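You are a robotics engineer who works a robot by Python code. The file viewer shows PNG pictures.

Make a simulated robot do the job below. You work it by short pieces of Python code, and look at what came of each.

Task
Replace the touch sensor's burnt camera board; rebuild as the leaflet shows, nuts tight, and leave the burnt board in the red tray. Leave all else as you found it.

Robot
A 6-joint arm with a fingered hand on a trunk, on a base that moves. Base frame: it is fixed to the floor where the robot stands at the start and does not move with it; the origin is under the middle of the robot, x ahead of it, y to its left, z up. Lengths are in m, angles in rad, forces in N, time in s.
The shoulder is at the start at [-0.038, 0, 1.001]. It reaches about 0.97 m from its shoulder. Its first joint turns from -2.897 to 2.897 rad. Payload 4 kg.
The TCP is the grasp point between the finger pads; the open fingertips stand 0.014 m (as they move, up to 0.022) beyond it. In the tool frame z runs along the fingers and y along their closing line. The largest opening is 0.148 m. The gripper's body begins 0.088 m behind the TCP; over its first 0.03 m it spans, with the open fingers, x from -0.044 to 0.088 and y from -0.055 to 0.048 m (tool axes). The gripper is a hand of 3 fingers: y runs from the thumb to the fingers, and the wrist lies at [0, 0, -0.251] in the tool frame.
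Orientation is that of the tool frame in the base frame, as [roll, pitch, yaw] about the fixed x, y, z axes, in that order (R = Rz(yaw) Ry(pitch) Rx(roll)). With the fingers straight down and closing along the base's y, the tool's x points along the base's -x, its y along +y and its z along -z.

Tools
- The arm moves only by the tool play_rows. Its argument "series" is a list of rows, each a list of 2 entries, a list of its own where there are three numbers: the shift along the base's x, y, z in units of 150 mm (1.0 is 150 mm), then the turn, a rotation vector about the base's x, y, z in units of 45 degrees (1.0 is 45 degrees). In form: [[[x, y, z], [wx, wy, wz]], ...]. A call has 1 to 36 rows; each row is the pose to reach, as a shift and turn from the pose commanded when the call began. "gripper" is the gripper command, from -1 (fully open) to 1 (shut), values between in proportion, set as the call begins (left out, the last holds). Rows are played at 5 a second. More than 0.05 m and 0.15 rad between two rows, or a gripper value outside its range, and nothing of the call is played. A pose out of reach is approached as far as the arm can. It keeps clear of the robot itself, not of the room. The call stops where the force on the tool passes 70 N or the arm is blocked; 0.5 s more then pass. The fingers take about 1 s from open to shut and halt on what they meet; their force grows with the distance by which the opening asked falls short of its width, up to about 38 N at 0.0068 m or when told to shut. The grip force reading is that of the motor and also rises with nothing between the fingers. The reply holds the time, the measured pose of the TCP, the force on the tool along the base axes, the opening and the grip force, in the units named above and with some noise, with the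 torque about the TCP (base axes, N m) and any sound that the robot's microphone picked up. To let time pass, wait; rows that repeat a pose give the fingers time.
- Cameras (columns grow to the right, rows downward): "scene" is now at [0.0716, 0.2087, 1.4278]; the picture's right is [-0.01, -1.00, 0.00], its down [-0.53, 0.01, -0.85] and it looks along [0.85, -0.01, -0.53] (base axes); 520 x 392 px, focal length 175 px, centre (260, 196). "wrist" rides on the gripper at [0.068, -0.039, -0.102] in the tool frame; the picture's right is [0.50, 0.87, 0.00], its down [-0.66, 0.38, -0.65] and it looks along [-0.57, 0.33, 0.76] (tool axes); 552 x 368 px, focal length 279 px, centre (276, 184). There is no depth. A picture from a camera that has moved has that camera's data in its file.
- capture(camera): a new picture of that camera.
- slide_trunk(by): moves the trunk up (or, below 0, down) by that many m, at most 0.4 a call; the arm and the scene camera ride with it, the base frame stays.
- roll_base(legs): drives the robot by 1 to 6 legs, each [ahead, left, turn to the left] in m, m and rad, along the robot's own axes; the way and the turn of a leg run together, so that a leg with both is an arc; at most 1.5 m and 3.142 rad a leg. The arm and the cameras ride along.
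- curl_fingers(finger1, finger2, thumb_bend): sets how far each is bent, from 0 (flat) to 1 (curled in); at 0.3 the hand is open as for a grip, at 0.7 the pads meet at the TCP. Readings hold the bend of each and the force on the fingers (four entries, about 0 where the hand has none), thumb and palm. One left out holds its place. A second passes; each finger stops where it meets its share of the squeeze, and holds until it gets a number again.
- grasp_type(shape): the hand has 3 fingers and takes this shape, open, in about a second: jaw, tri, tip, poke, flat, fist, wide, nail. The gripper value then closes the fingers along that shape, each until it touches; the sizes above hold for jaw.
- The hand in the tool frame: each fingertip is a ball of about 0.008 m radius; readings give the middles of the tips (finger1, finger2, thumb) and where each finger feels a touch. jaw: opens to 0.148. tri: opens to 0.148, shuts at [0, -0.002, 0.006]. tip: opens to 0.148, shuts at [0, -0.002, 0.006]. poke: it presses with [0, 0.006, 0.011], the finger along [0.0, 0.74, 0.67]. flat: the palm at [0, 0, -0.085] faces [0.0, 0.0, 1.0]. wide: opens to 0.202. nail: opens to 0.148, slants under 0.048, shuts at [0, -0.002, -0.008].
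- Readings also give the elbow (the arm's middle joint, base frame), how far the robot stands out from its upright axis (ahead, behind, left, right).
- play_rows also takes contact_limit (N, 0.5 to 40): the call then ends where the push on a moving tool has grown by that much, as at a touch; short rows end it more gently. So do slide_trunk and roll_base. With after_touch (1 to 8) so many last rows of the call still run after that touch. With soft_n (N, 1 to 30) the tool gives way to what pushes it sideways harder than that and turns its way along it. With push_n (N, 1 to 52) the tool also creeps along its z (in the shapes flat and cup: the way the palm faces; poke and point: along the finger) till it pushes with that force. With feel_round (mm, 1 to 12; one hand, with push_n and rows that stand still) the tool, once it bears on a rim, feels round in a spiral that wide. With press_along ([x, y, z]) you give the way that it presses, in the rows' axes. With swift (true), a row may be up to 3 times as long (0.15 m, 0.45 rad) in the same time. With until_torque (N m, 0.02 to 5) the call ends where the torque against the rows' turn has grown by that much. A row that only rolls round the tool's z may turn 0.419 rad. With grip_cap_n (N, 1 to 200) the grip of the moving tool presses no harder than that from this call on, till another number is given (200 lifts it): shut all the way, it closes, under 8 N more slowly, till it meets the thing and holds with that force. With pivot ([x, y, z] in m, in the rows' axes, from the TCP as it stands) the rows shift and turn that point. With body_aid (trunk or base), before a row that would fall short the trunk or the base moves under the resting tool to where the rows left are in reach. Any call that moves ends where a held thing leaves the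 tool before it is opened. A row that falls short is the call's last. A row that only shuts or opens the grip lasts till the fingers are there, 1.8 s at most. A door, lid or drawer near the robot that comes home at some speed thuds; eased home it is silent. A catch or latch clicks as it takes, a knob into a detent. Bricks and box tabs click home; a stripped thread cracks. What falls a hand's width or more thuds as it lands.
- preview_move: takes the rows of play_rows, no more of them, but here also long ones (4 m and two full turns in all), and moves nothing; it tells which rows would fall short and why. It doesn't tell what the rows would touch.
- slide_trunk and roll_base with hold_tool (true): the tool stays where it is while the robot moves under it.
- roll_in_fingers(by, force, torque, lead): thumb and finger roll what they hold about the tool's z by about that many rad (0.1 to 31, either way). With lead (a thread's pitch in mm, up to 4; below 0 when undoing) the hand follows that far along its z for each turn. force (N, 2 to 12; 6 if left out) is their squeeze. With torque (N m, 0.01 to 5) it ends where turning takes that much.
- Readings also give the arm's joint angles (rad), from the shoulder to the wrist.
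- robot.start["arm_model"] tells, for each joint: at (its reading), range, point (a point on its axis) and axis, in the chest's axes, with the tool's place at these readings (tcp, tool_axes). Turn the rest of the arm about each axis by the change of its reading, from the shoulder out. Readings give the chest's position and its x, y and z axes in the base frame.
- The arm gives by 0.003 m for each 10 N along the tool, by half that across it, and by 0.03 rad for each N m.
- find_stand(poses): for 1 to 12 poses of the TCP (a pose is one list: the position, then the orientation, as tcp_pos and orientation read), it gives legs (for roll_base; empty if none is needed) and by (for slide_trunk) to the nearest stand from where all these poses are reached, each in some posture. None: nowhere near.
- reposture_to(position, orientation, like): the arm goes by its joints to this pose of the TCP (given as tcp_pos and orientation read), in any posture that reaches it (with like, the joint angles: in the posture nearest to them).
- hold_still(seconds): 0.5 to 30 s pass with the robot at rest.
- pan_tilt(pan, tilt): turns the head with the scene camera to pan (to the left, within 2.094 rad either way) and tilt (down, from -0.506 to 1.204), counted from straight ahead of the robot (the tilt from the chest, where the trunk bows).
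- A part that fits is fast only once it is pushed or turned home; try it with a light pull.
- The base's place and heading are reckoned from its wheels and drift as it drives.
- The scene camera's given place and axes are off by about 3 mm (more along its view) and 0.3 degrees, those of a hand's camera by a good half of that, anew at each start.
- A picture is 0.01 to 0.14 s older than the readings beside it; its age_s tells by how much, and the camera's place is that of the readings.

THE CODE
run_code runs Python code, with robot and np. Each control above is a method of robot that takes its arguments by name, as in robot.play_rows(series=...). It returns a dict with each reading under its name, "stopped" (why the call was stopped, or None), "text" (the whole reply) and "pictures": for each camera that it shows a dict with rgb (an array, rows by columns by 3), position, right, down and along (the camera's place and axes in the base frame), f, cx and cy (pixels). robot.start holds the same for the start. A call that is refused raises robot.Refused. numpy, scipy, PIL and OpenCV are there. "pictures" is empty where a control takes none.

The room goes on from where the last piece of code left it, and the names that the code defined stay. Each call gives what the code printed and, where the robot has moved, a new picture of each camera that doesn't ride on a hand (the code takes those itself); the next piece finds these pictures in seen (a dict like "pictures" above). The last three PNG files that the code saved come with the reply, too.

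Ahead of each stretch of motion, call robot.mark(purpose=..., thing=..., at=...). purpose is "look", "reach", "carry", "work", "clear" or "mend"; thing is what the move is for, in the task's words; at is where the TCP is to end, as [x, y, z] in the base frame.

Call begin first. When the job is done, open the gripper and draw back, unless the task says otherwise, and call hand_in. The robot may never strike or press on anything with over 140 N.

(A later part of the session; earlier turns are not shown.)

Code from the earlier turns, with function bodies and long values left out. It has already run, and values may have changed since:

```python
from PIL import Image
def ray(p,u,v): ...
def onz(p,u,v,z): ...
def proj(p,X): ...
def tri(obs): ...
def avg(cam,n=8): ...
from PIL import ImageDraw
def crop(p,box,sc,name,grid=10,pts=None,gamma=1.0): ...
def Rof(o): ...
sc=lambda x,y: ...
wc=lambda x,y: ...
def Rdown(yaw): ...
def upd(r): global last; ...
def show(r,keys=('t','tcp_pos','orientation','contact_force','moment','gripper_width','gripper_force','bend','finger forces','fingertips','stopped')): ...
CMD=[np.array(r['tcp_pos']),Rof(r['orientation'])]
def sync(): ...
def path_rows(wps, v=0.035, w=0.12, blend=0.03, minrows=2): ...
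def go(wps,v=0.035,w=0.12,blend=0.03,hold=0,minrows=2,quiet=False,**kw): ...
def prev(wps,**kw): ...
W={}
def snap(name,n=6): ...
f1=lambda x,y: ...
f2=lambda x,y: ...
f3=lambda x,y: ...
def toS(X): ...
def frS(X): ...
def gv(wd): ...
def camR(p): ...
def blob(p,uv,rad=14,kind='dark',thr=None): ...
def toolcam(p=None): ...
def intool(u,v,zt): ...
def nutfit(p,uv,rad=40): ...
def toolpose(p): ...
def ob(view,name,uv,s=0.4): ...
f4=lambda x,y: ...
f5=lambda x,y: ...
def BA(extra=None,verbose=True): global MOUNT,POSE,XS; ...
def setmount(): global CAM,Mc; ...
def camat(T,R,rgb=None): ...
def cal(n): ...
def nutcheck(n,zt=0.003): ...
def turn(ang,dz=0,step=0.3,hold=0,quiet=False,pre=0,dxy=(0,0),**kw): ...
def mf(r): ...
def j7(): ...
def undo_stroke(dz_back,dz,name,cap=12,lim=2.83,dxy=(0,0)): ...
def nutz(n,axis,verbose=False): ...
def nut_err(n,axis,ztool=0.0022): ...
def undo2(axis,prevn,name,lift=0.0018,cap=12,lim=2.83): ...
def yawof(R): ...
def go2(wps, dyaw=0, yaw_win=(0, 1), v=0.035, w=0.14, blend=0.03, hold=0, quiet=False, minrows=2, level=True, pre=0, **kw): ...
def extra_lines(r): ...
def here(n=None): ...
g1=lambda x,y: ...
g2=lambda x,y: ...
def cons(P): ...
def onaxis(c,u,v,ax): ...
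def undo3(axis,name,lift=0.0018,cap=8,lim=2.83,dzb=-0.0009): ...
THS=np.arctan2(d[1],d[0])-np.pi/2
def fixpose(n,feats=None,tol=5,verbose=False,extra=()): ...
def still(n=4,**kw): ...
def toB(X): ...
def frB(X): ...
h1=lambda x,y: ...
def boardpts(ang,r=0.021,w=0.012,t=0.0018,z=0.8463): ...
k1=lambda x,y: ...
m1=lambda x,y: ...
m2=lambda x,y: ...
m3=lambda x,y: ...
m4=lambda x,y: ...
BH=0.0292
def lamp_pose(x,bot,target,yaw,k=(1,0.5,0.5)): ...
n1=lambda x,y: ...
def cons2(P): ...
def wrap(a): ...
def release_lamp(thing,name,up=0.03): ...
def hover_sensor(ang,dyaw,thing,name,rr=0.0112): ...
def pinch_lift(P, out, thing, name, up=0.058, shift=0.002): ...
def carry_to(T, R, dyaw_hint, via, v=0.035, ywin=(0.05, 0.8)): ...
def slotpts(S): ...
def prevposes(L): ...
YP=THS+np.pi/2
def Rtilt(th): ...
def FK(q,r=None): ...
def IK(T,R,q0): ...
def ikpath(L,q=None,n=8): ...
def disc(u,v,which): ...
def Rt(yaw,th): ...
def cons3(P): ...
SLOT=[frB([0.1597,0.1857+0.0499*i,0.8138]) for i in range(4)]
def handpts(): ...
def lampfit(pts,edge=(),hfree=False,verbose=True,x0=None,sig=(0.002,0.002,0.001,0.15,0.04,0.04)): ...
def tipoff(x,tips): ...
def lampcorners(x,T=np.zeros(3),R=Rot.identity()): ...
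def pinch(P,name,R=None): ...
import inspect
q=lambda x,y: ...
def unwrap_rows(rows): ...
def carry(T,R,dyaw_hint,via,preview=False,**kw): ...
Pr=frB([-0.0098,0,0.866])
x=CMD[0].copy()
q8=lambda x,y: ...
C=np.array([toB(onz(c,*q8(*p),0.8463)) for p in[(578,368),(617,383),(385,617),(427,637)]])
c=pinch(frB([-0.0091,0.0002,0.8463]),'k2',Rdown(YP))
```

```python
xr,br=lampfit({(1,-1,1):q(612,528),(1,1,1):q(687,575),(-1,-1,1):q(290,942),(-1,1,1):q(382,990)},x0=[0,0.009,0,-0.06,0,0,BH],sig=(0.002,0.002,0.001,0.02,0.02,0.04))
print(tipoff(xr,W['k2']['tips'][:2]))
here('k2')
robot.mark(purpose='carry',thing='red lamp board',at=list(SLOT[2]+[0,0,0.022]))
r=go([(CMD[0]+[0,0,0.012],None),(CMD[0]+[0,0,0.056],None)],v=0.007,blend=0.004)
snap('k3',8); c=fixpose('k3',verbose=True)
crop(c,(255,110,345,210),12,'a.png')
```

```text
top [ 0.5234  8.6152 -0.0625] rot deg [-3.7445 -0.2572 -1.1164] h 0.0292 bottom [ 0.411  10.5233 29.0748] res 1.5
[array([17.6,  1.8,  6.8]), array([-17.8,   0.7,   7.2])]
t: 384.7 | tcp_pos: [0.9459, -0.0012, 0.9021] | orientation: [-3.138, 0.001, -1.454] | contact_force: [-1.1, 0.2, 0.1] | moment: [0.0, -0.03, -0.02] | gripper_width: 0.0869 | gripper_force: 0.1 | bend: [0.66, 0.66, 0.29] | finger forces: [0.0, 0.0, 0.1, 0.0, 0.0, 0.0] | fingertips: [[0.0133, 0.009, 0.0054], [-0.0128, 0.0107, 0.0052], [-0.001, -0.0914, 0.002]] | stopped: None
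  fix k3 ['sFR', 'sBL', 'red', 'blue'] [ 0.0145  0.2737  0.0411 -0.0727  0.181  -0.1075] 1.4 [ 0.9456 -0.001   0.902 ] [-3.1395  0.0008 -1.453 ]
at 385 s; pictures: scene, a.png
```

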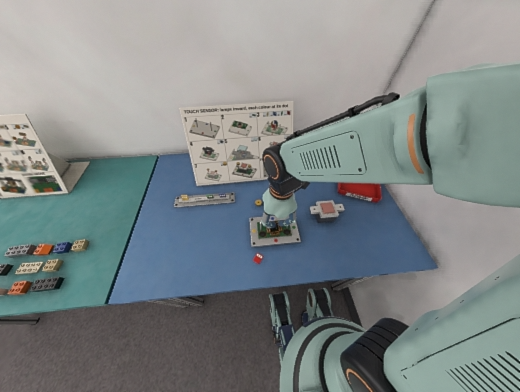

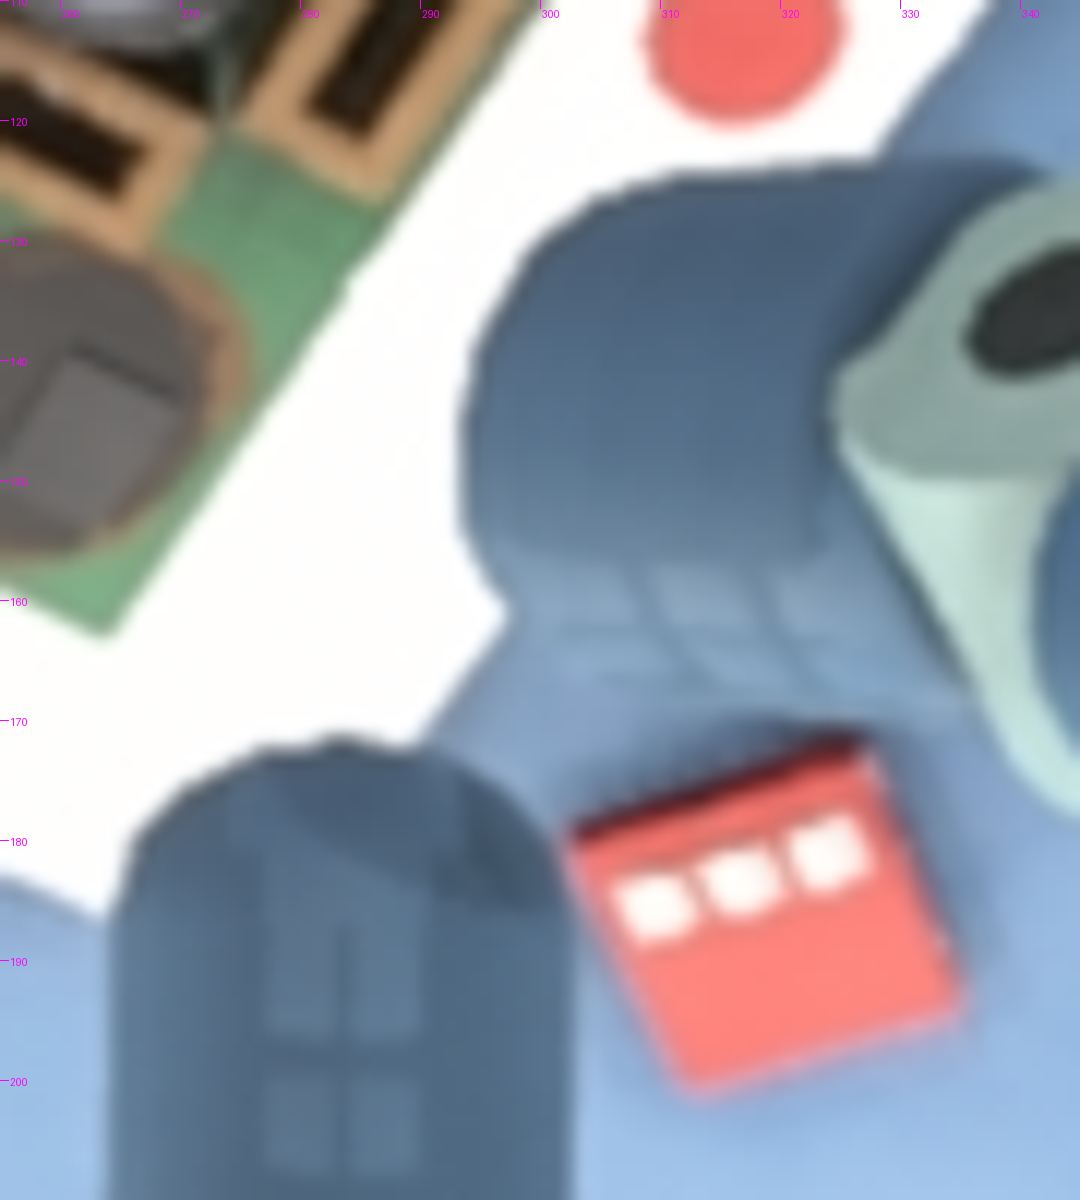

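```python
Image.fromarray(W['k3']['rgb']).resize((1104,736),Image.BICUBIC).save('b.png')
print([k for k in W.keys()])
for k in W:
    if k[0] in 'efghi' and 'tcp' in W[k]: print(k,W[k]['tcp'],W[k]['R'].as_euler('xyz').round(3),W[k]['tips'].tolist())
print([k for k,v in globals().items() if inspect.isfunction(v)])
```

```text
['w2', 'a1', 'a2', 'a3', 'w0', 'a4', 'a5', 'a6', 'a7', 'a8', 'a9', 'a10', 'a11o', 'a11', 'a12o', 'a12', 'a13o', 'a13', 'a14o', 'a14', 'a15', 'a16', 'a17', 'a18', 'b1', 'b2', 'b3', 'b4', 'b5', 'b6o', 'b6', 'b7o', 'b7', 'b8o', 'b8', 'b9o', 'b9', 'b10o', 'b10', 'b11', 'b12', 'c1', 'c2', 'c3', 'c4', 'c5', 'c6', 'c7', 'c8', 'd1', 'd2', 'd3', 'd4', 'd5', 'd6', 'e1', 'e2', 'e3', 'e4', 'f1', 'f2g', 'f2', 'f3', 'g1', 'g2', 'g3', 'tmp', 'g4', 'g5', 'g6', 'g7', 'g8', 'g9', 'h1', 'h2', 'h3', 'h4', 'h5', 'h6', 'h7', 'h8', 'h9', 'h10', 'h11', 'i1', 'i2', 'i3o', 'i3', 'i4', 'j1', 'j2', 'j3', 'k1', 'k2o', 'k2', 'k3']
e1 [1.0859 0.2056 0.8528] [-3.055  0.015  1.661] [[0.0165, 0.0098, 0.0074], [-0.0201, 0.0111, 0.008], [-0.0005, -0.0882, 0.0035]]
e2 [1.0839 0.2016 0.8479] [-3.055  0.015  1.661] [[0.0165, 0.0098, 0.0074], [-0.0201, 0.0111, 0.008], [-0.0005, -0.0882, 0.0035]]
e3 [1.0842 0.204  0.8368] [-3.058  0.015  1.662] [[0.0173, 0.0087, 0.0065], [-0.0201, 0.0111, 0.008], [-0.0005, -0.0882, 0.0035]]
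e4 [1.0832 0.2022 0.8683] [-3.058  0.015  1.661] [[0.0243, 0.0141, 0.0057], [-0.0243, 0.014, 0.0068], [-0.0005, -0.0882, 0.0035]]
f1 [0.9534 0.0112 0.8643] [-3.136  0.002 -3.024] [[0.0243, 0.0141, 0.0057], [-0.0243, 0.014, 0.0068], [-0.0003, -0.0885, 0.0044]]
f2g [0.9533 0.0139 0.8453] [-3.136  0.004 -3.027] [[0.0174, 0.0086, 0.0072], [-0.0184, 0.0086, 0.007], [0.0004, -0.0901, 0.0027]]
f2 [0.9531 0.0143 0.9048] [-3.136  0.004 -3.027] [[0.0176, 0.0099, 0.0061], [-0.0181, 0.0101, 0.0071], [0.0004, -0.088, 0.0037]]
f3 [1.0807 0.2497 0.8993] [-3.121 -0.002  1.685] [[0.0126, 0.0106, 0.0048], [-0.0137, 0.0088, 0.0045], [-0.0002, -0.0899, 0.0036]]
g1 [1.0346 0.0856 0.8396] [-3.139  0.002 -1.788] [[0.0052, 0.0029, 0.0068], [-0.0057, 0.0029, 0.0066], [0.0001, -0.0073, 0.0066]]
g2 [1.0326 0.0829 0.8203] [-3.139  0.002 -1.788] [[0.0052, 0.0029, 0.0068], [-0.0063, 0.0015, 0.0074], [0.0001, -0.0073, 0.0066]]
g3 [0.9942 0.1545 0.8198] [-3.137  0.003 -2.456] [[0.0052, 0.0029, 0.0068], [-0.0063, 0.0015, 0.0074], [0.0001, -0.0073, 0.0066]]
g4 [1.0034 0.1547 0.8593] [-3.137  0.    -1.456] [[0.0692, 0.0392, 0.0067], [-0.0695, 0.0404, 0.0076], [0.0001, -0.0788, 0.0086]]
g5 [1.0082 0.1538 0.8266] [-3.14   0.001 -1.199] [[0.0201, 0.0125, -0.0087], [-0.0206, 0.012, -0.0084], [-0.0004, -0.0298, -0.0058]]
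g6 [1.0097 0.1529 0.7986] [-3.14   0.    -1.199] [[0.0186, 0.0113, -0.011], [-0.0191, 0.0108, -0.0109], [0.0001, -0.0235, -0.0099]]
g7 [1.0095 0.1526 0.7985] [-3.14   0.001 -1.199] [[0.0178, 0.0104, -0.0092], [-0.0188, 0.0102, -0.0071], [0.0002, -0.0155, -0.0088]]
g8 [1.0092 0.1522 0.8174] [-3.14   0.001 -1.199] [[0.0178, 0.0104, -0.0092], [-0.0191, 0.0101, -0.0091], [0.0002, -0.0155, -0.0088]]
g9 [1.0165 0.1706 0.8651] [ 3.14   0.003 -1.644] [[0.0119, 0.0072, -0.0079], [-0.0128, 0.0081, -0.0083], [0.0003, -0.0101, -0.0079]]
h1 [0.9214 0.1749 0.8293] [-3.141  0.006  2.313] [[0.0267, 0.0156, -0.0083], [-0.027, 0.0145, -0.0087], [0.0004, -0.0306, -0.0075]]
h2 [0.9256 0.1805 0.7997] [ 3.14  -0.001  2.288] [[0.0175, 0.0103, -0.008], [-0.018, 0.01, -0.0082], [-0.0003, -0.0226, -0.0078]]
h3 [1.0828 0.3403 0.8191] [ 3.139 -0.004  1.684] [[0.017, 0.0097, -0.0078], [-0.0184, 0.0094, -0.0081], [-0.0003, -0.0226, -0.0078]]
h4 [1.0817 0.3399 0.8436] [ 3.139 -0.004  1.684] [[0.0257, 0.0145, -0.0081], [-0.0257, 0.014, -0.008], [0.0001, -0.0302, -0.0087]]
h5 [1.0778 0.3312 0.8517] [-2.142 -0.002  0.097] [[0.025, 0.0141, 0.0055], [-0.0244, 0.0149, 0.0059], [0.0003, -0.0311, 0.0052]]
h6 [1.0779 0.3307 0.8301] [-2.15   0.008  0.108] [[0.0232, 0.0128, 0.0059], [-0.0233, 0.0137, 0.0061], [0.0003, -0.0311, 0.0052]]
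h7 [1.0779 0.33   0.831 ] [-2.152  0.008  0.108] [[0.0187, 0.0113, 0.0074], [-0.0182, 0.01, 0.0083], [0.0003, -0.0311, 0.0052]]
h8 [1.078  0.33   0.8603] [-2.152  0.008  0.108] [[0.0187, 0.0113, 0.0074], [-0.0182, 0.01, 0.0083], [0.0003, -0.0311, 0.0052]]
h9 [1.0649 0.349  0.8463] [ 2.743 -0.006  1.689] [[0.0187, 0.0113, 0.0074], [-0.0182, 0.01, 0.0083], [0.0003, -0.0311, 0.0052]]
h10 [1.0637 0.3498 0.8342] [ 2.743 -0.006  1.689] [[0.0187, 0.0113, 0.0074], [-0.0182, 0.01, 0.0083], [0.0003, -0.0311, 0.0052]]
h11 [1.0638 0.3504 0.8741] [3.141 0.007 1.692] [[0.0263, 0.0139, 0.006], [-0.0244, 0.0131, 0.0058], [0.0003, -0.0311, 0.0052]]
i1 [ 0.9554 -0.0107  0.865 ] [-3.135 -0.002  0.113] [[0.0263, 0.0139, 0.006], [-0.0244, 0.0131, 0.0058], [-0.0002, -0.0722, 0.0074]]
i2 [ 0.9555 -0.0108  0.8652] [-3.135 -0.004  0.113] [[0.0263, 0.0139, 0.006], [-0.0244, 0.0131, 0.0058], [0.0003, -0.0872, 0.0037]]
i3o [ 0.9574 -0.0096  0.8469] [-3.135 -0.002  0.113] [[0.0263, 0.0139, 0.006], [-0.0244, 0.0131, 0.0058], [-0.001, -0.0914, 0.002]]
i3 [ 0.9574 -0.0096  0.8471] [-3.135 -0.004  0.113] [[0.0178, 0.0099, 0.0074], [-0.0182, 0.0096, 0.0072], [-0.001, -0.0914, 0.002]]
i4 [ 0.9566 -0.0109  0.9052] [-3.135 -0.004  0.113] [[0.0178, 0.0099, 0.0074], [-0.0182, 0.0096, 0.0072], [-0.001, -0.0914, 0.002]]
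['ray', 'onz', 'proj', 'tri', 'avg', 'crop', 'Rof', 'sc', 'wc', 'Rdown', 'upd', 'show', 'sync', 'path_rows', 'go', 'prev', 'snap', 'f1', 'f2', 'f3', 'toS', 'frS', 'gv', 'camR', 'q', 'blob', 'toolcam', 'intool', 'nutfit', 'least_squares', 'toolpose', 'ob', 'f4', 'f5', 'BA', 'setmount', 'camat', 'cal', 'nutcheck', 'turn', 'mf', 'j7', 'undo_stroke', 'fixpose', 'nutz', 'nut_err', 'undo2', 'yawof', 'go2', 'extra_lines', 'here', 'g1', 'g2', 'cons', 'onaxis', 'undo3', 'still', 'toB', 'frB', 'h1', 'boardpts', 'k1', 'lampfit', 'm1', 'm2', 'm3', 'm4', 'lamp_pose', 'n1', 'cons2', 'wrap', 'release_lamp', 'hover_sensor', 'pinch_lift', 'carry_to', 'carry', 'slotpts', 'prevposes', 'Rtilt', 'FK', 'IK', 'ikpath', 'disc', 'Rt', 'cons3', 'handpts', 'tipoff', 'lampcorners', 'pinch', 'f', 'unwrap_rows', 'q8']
at 385 s; pictures: b.png
```

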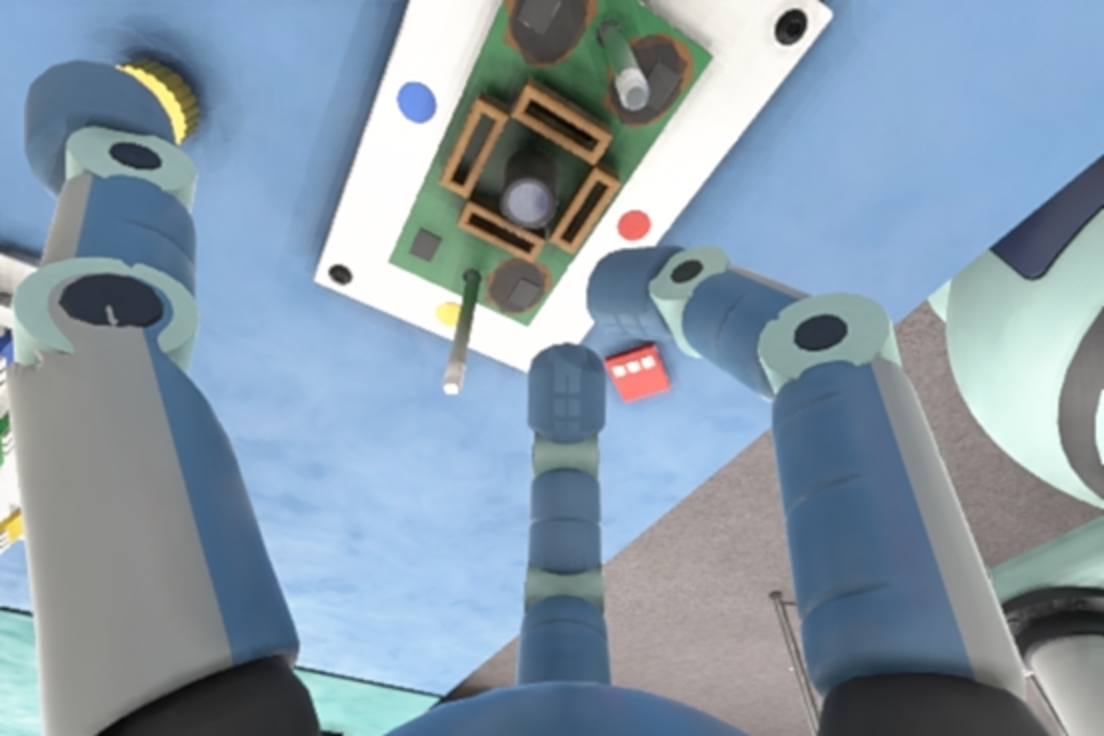

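```python
def montage(names,box,sc,fn,cols=3):
    ims=[]
    for n in names:
        im=Image.fromarray(W[n]['rgb']).crop(box); im=im.resize((int(im.width*sc),int(im.height*sc)),Image.BICUBIC); ImageDraw.Draw(im).text((5,5),n,fill=(255,0,255)); ims.append(im)
    w,h=ims[0].size; M=Image.new('RGB',(w*cols,h*((len(ims)+cols-1)//cols)))
    for i,im in enumerate(ims): M.paste(im,(w*(i%cols),h*(i//cols)))
    M.save(fn)
montage(['h1','h2','h3','h4','h5','h6','h7','h8','h9'],(190,70,390,250),2.2,'a.png')
montage(['g5','g6','g7','g8','g9','h10','h11','f2g','f2'],(190,70,390,250),2.2,'b.png')
```

```text
at 385 s; pictures: a.png, b.png
```

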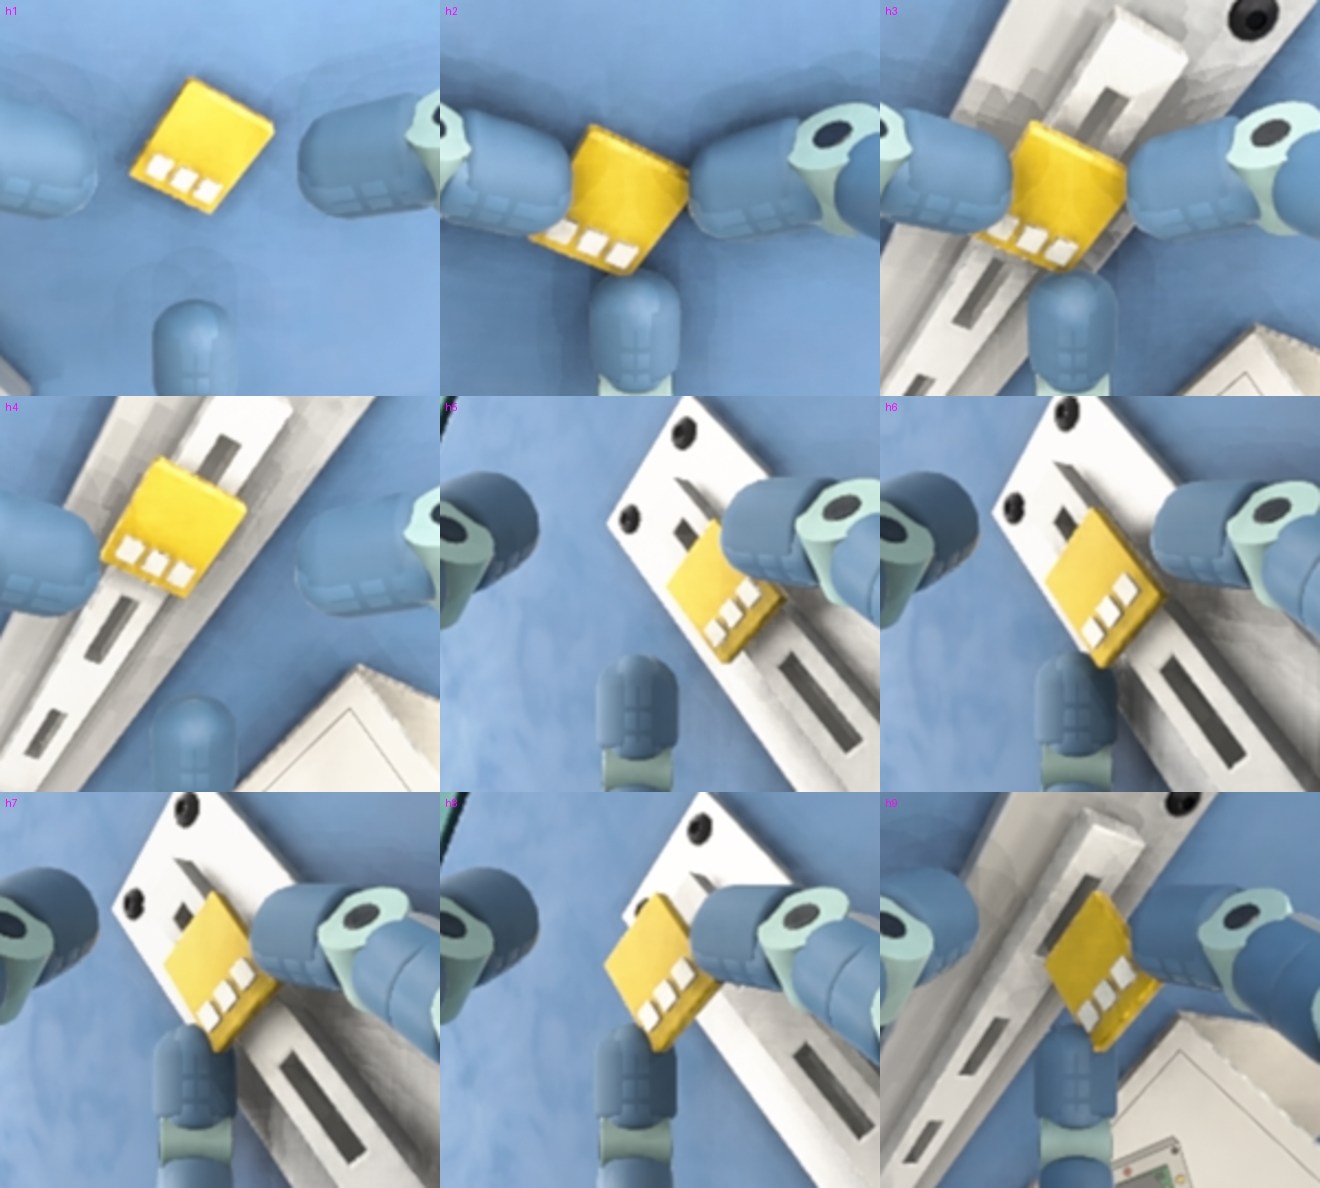

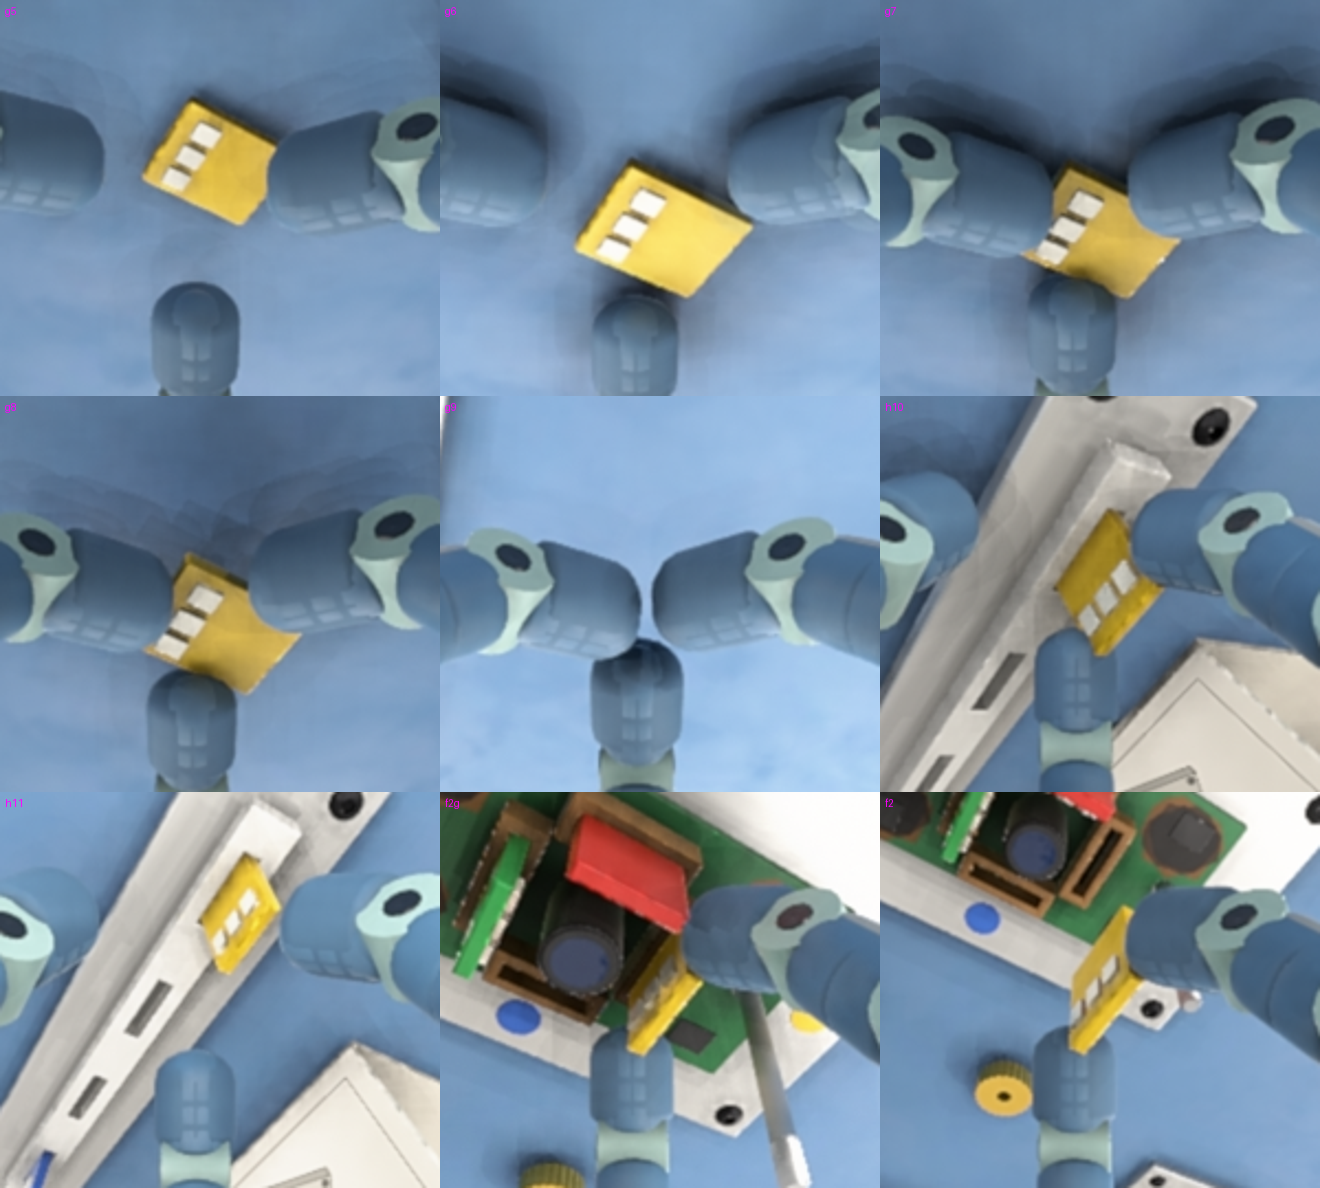

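```python
tc=toolcam()
from scipy.optimize import brentq
for x_ in(-0.0175,-0.018,-0.0185):
    print(x_,brentq(lambda y:proj(tc,np.array([x_,y,0.007]))[0]-278.54,0,0.02))
print(proj(tc,np.array([0.018,0.0102,0.007])),proj(tc,np.array([-0.018,0.0102,0.007])))
x1,b1=lampfit({(1,-1,1):q(648,590),(1,1,1):q(722,620),(-1,-1,1):q(325,982),(-1,1,1):q(408,1018)},x0=[0,0.011,0.0003,0,0,0,BH],sig=(0.002,0.002,0.0004,0.02,0.02,0.04))
for k in W:
    if k[0]=='d': print(k,W[k]['tcp'],W[k]['R'].as_euler('xyz').round(3),W[k]['tips'].tolist())
montage(['d3','d4','d5','d6','i3o','i3','k2o','k2','f2'],(255,110,345,210),5,'a.png')
```

```text
-0.0175 0.009932717208197668
-0.018 0.010225136418398475
-0.0185 0.01051755562859923
[317.929  140.2185] [278.4994 190.4258]
top [-0.9357 11.1431  0.3071] rot deg [ 0.0464  0.3483 -0.4937] h 0.0292 bottom [-0.7583 11.1187 29.5066] res 0.9
d1 [0.974  0.0001 0.9105] [-3.139  0.001  1.685] [[0.0471, 0.0281, 0.0062], [-0.0485, 0.0279, 0.0059], [-0.0001, -0.0542, 0.0066]]
d2 [0.9669 0.0004 0.865 ] [-3.139 -0.001  1.685] [[0.0244, 0.0143, 0.0061], [-0.0243, 0.0137, 0.0058], [-0.0002, -0.0775, 0.0088]]
d3 [0.9664 0.0016 0.8462] [-3.139 -0.001  1.685] [[0.0244, 0.0143, 0.0061], [-0.0243, 0.0137, 0.0058], [-0.0005, -0.0882, 0.0035]]
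d4 [0.9665 0.0016 0.8466] [-3.139 -0.001  1.685] [[0.0165, 0.0098, 0.0074], [-0.0201, 0.0111, 0.008], [-0.0005, -0.0882, 0.0035]]
d5 [0.968  0.0017 0.8517] [-3.139 -0.001  1.685] [[0.0165, 0.0098, 0.0074], [-0.0201, 0.0111, 0.008], [-0.0005, -0.0882, 0.0035]]
d6 [0.9681 0.002  0.9046] [-3.14   0.     1.687] [[0.0165, 0.0098, 0.0074], [-0.0201, 0.0111, 0.008], [-0.0005, -0.0882, 0.0035]]
at 385 s; pictures: a.png
```

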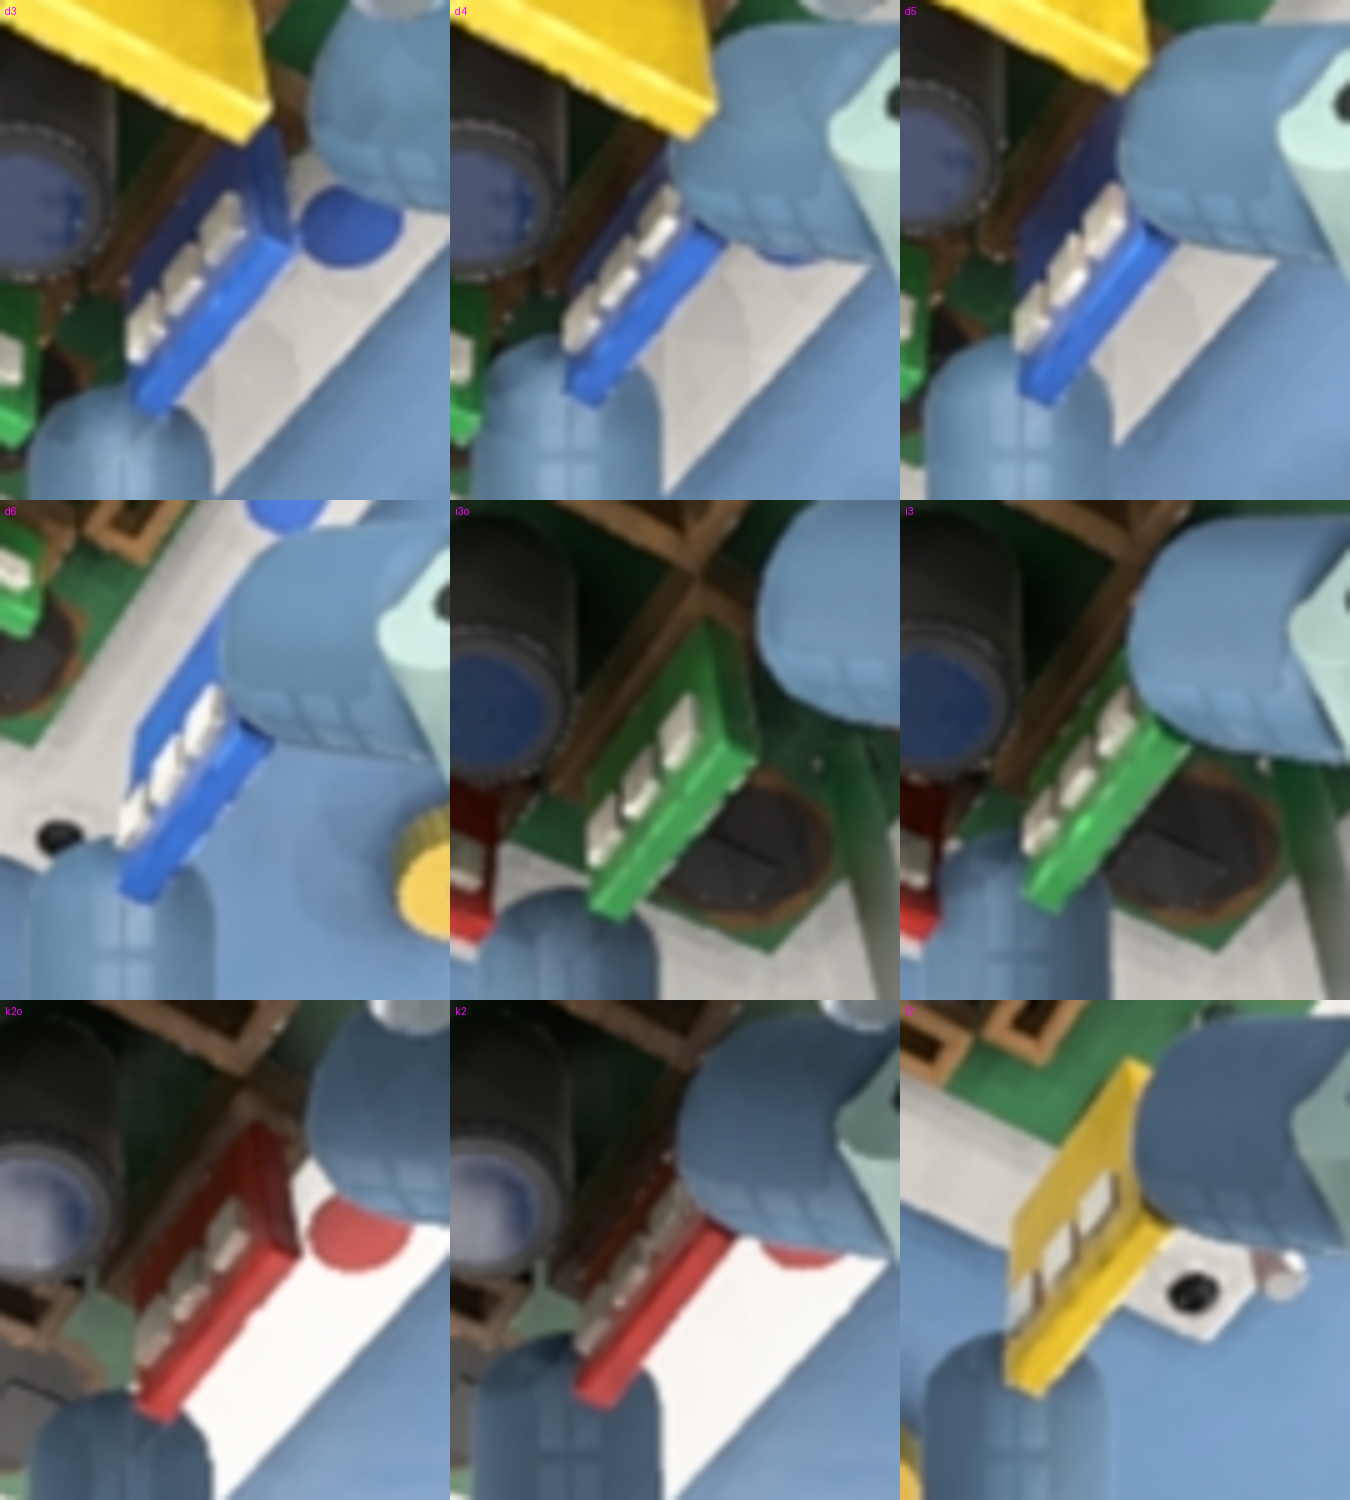

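```python
montage(['w2','c7','c8','d1'],(0,0,552,368),1.3,'a.png',cols=2)
ps=avg('scene',6); crop(ps,(290,140,410,235),9,'b.png')
print(ps['position'],ps['along'])
```

```text
[0.6862 0.0429 1.3951] [ 0.5812  0.0107 -0.8137]
at 385 s; pictures: a.png, b.png
```

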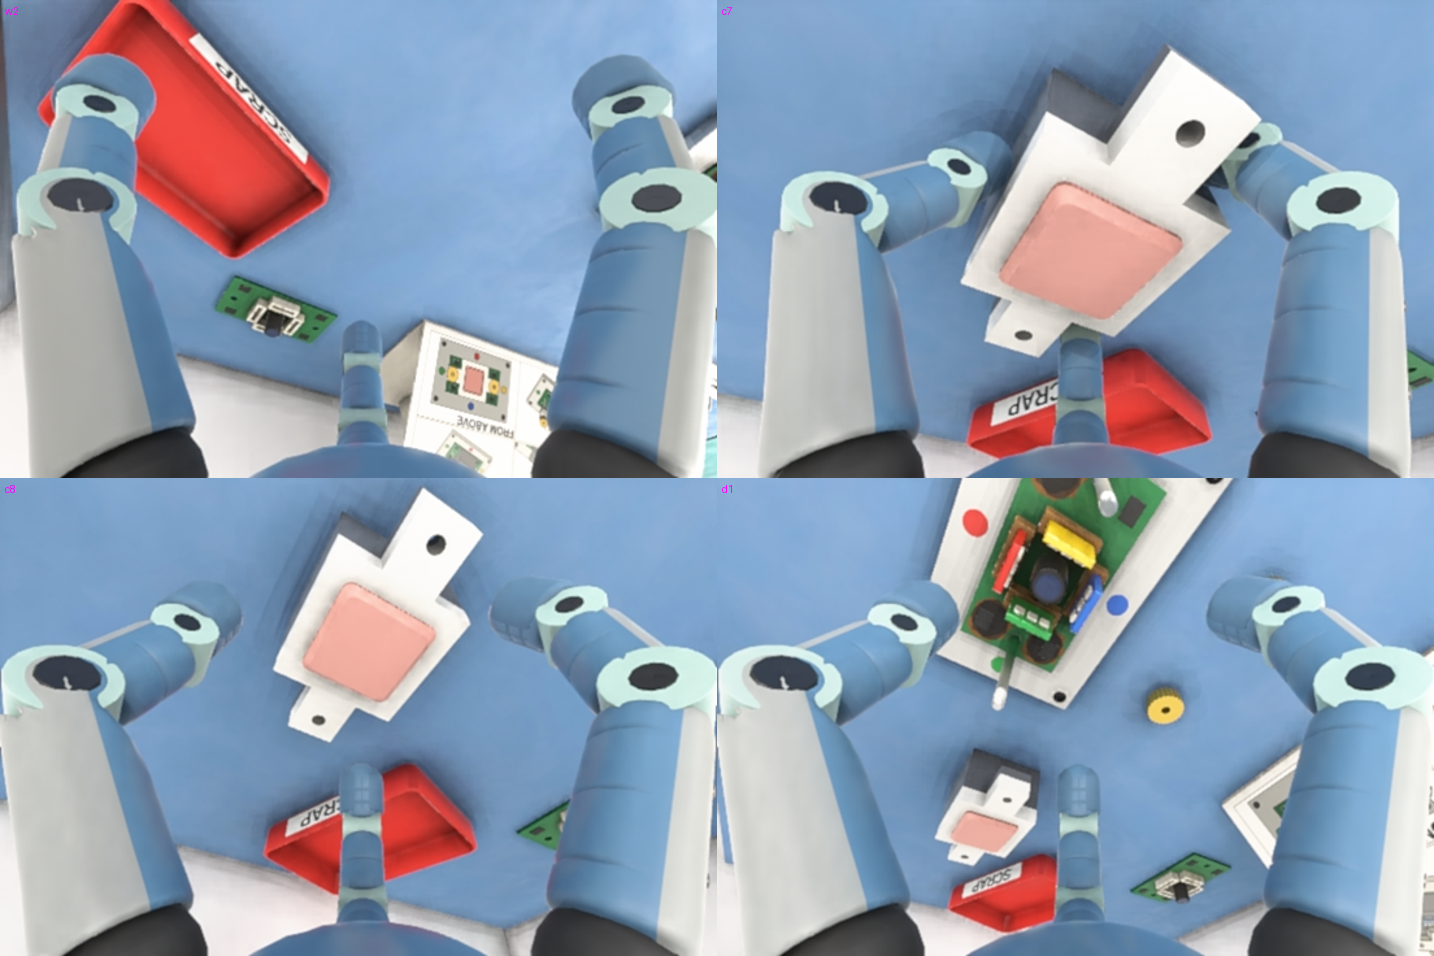

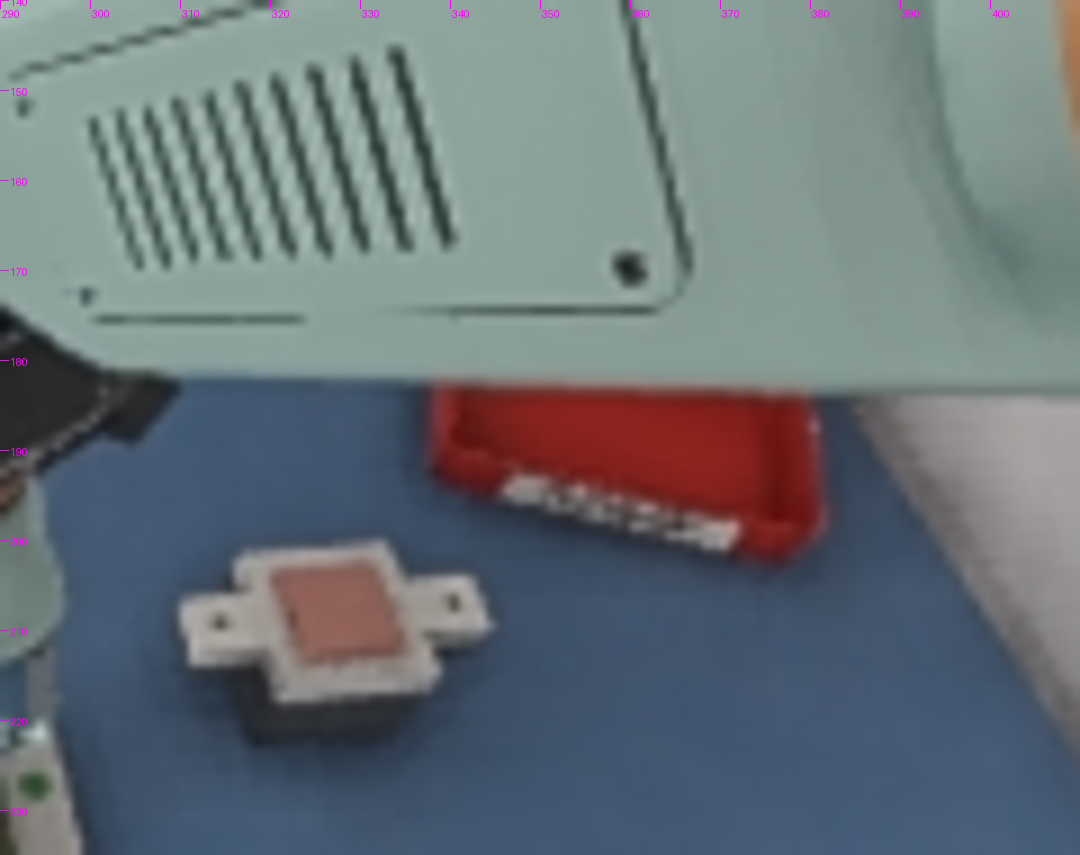

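```python
crop(cal('w2'),(20,0,280,280),4,'a.png',grid=20)
crop(cal('c8'),(190,200,450,330),5,'b.png',grid=20)
crop(cal('d1'),(170,270,410,360),6,'c.png',grid=20)
```

```text
at 385 s; pictures: a.png, b.png, c.png
```

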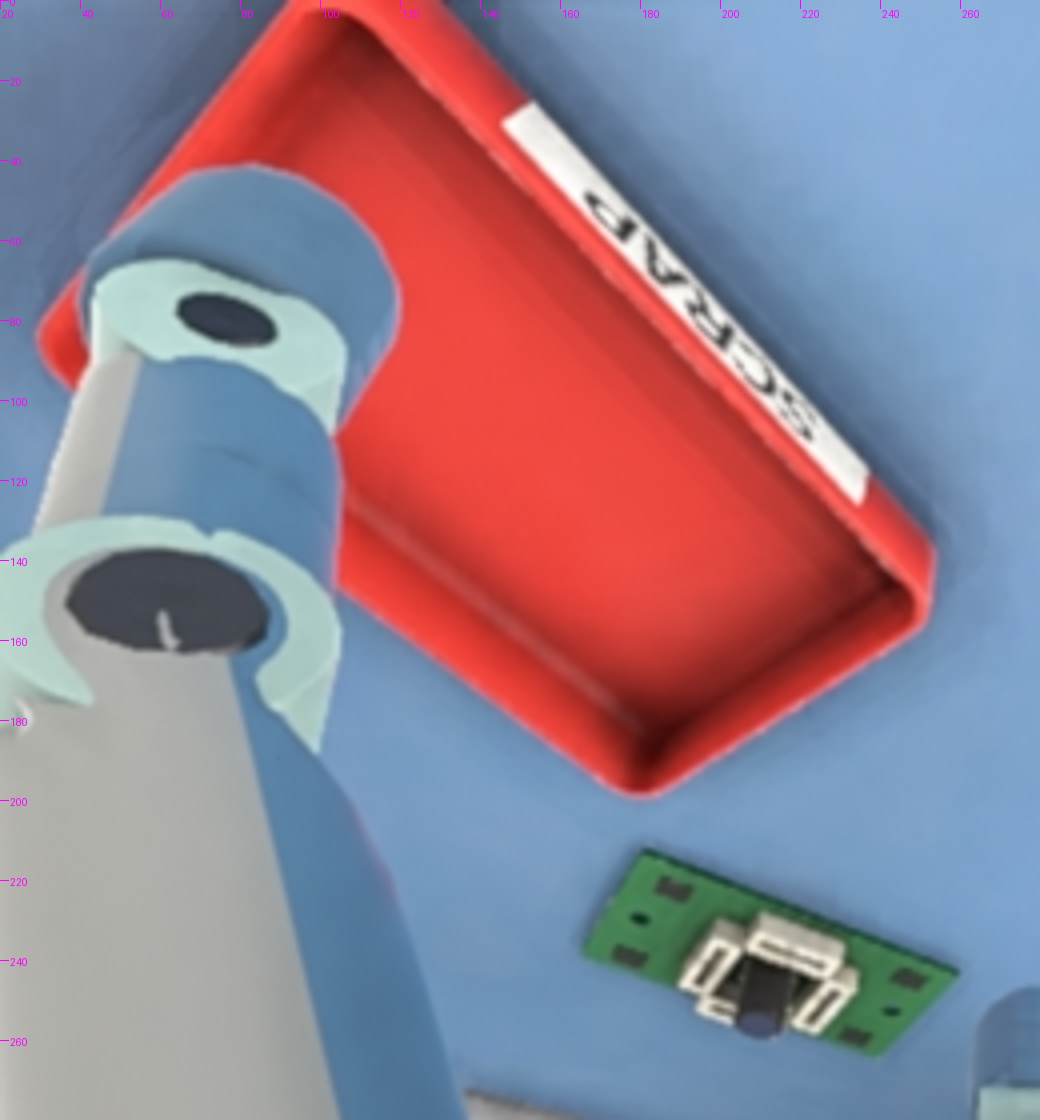

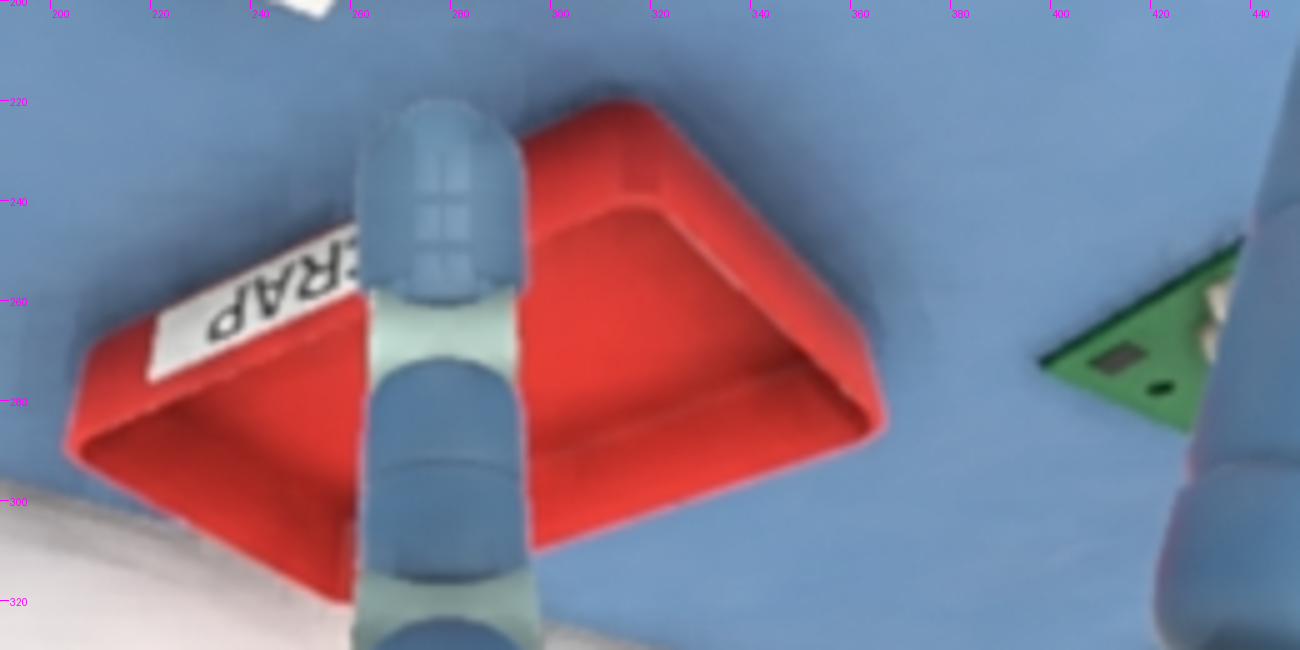

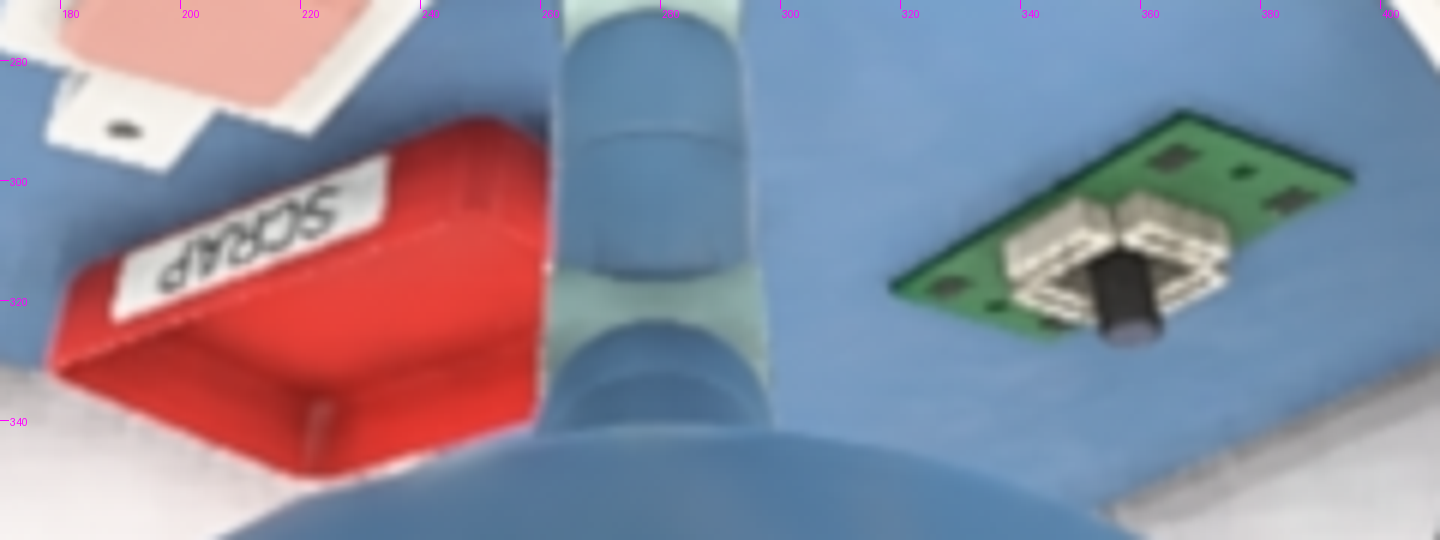

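```python
A_,B_,C_=cal('w2'),cal('c8'),cal('d1')
qa=lambda x,y:(A_,20+x/4,y/4); qb=lambda x,y:(B_,190+x/5,200+y/5); qc=lambda x,y:(C_,170+x/6,270+y/6)
print('near left',tri([qa(922,607),qb(640,198),qc(480,213)]))
print('far left',tri([qa(640,795),qb(878,425)]))
print('far right',tri([qa(42,342),qb(342,603),qc(310,480)]))
print('near right',tri([qb(70,450),qc(52,372),qa(330,-8)]))
print('holeR',tri([qa(640,918),qb(1160,388),qc(995,305)]))
print('holeL',tri([qa(892,1011),qc(1243,172)]))
print('lens',tri([qa(759,1023),qc(1132,333)]))
for z in(0.8055,): print(onz(*qa(640,918),z),onz(*qa(892,1011),z),onz(*qb(1160,388),z),onz(*qc(1243,172),z))
```

```text
near left (array([ 1.1285, -0.2753,  0.8267]), [0.0005, 0.0008, 0.001])
far left (array([ 1.2243, -0.3033,  0.8279]), [0.0002, 0.0002])
far right (array([ 1.1814, -0.4517,  0.8263]), [0.0008, 0.0008, 0.0015])
near right (array([ 1.0846, -0.421 ,  0.8274]), [0.0002, 0.0008, 0.0007])
holeR (array([ 1.3042, -0.2745,  0.8036]), [0.0003, 0.0005, 0.0005])
holeL (array([ 1.2979, -0.1783,  0.8041]), [0.0006, 0.0006])
lens (array([ 1.3015, -0.2264,  0.8273]), [0.0007, 0.0007])
[ 1.3013 -0.275   0.8055] [ 1.2952 -0.1797  0.8055] [ 1.3008 -0.2736  0.8055] [ 1.2966 -0.1772  0.8055]
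at 385 s; pictures: none, as the robot has not moved
```

```python
TRAY=np.array([1.1547,-0.3628]); TRAYROT=-0.293
here('k3')
P=frB([0,0,0.8402])
robot.mark(purpose='reach',thing='burnt camera board',at=list(P))
r=go([(np.r_[P[:2],0.885],Rdown(YP)),(np.r_[P[:2],0.853],Rdown(YP))],v=0.009,blend=0.01,gripper=gv(0.032),hold=1)
snap('l1',8); c=fixpose('l1',verbose=True); print(toB(POSE['l1'][0]))
crop(c,(190,70,390,250),5,'a.png',pts=[frB([0.00875*np.cos(a),0.00875*np.sin(a),0.84]) for a in np.arange(8)*np.pi/4])
```

```text
t: 386.9 | tcp_pos: [0.9551, -0.0007, 0.8537] | orientation: [-3.14, 0.001, -1.454] | contact_force: [-0.9, -1.0, -0.1] | moment: [-0.02, 0.01, 0.01] | gripper_width: 0.0821 | gripper_force: 0.0 | bend: [0.67, 0.67, 0.36] | finger forces: [0.0, 0.0, 0.1, 0.0, 0.0, 0.0] | fingertips: [[0.0201, 0.0114, -0.0088], [-0.0197, 0.0115, -0.0091], [0.0001, -0.0626, 0.0057]] | stopped: None
  fix l1 ['sFR', 'sBL', 'yellow', 'blue', 'rS3'] [ 0.4887  0.6253 -0.7    -0.3435 -0.1738 -0.3271] 2.0 [0.9552 0.0001 0.8533] [-3.1405  0.0005 -1.4527]
[0.0004 0.0001 0.8533]
at 391 s; pictures: scene, a.png
```

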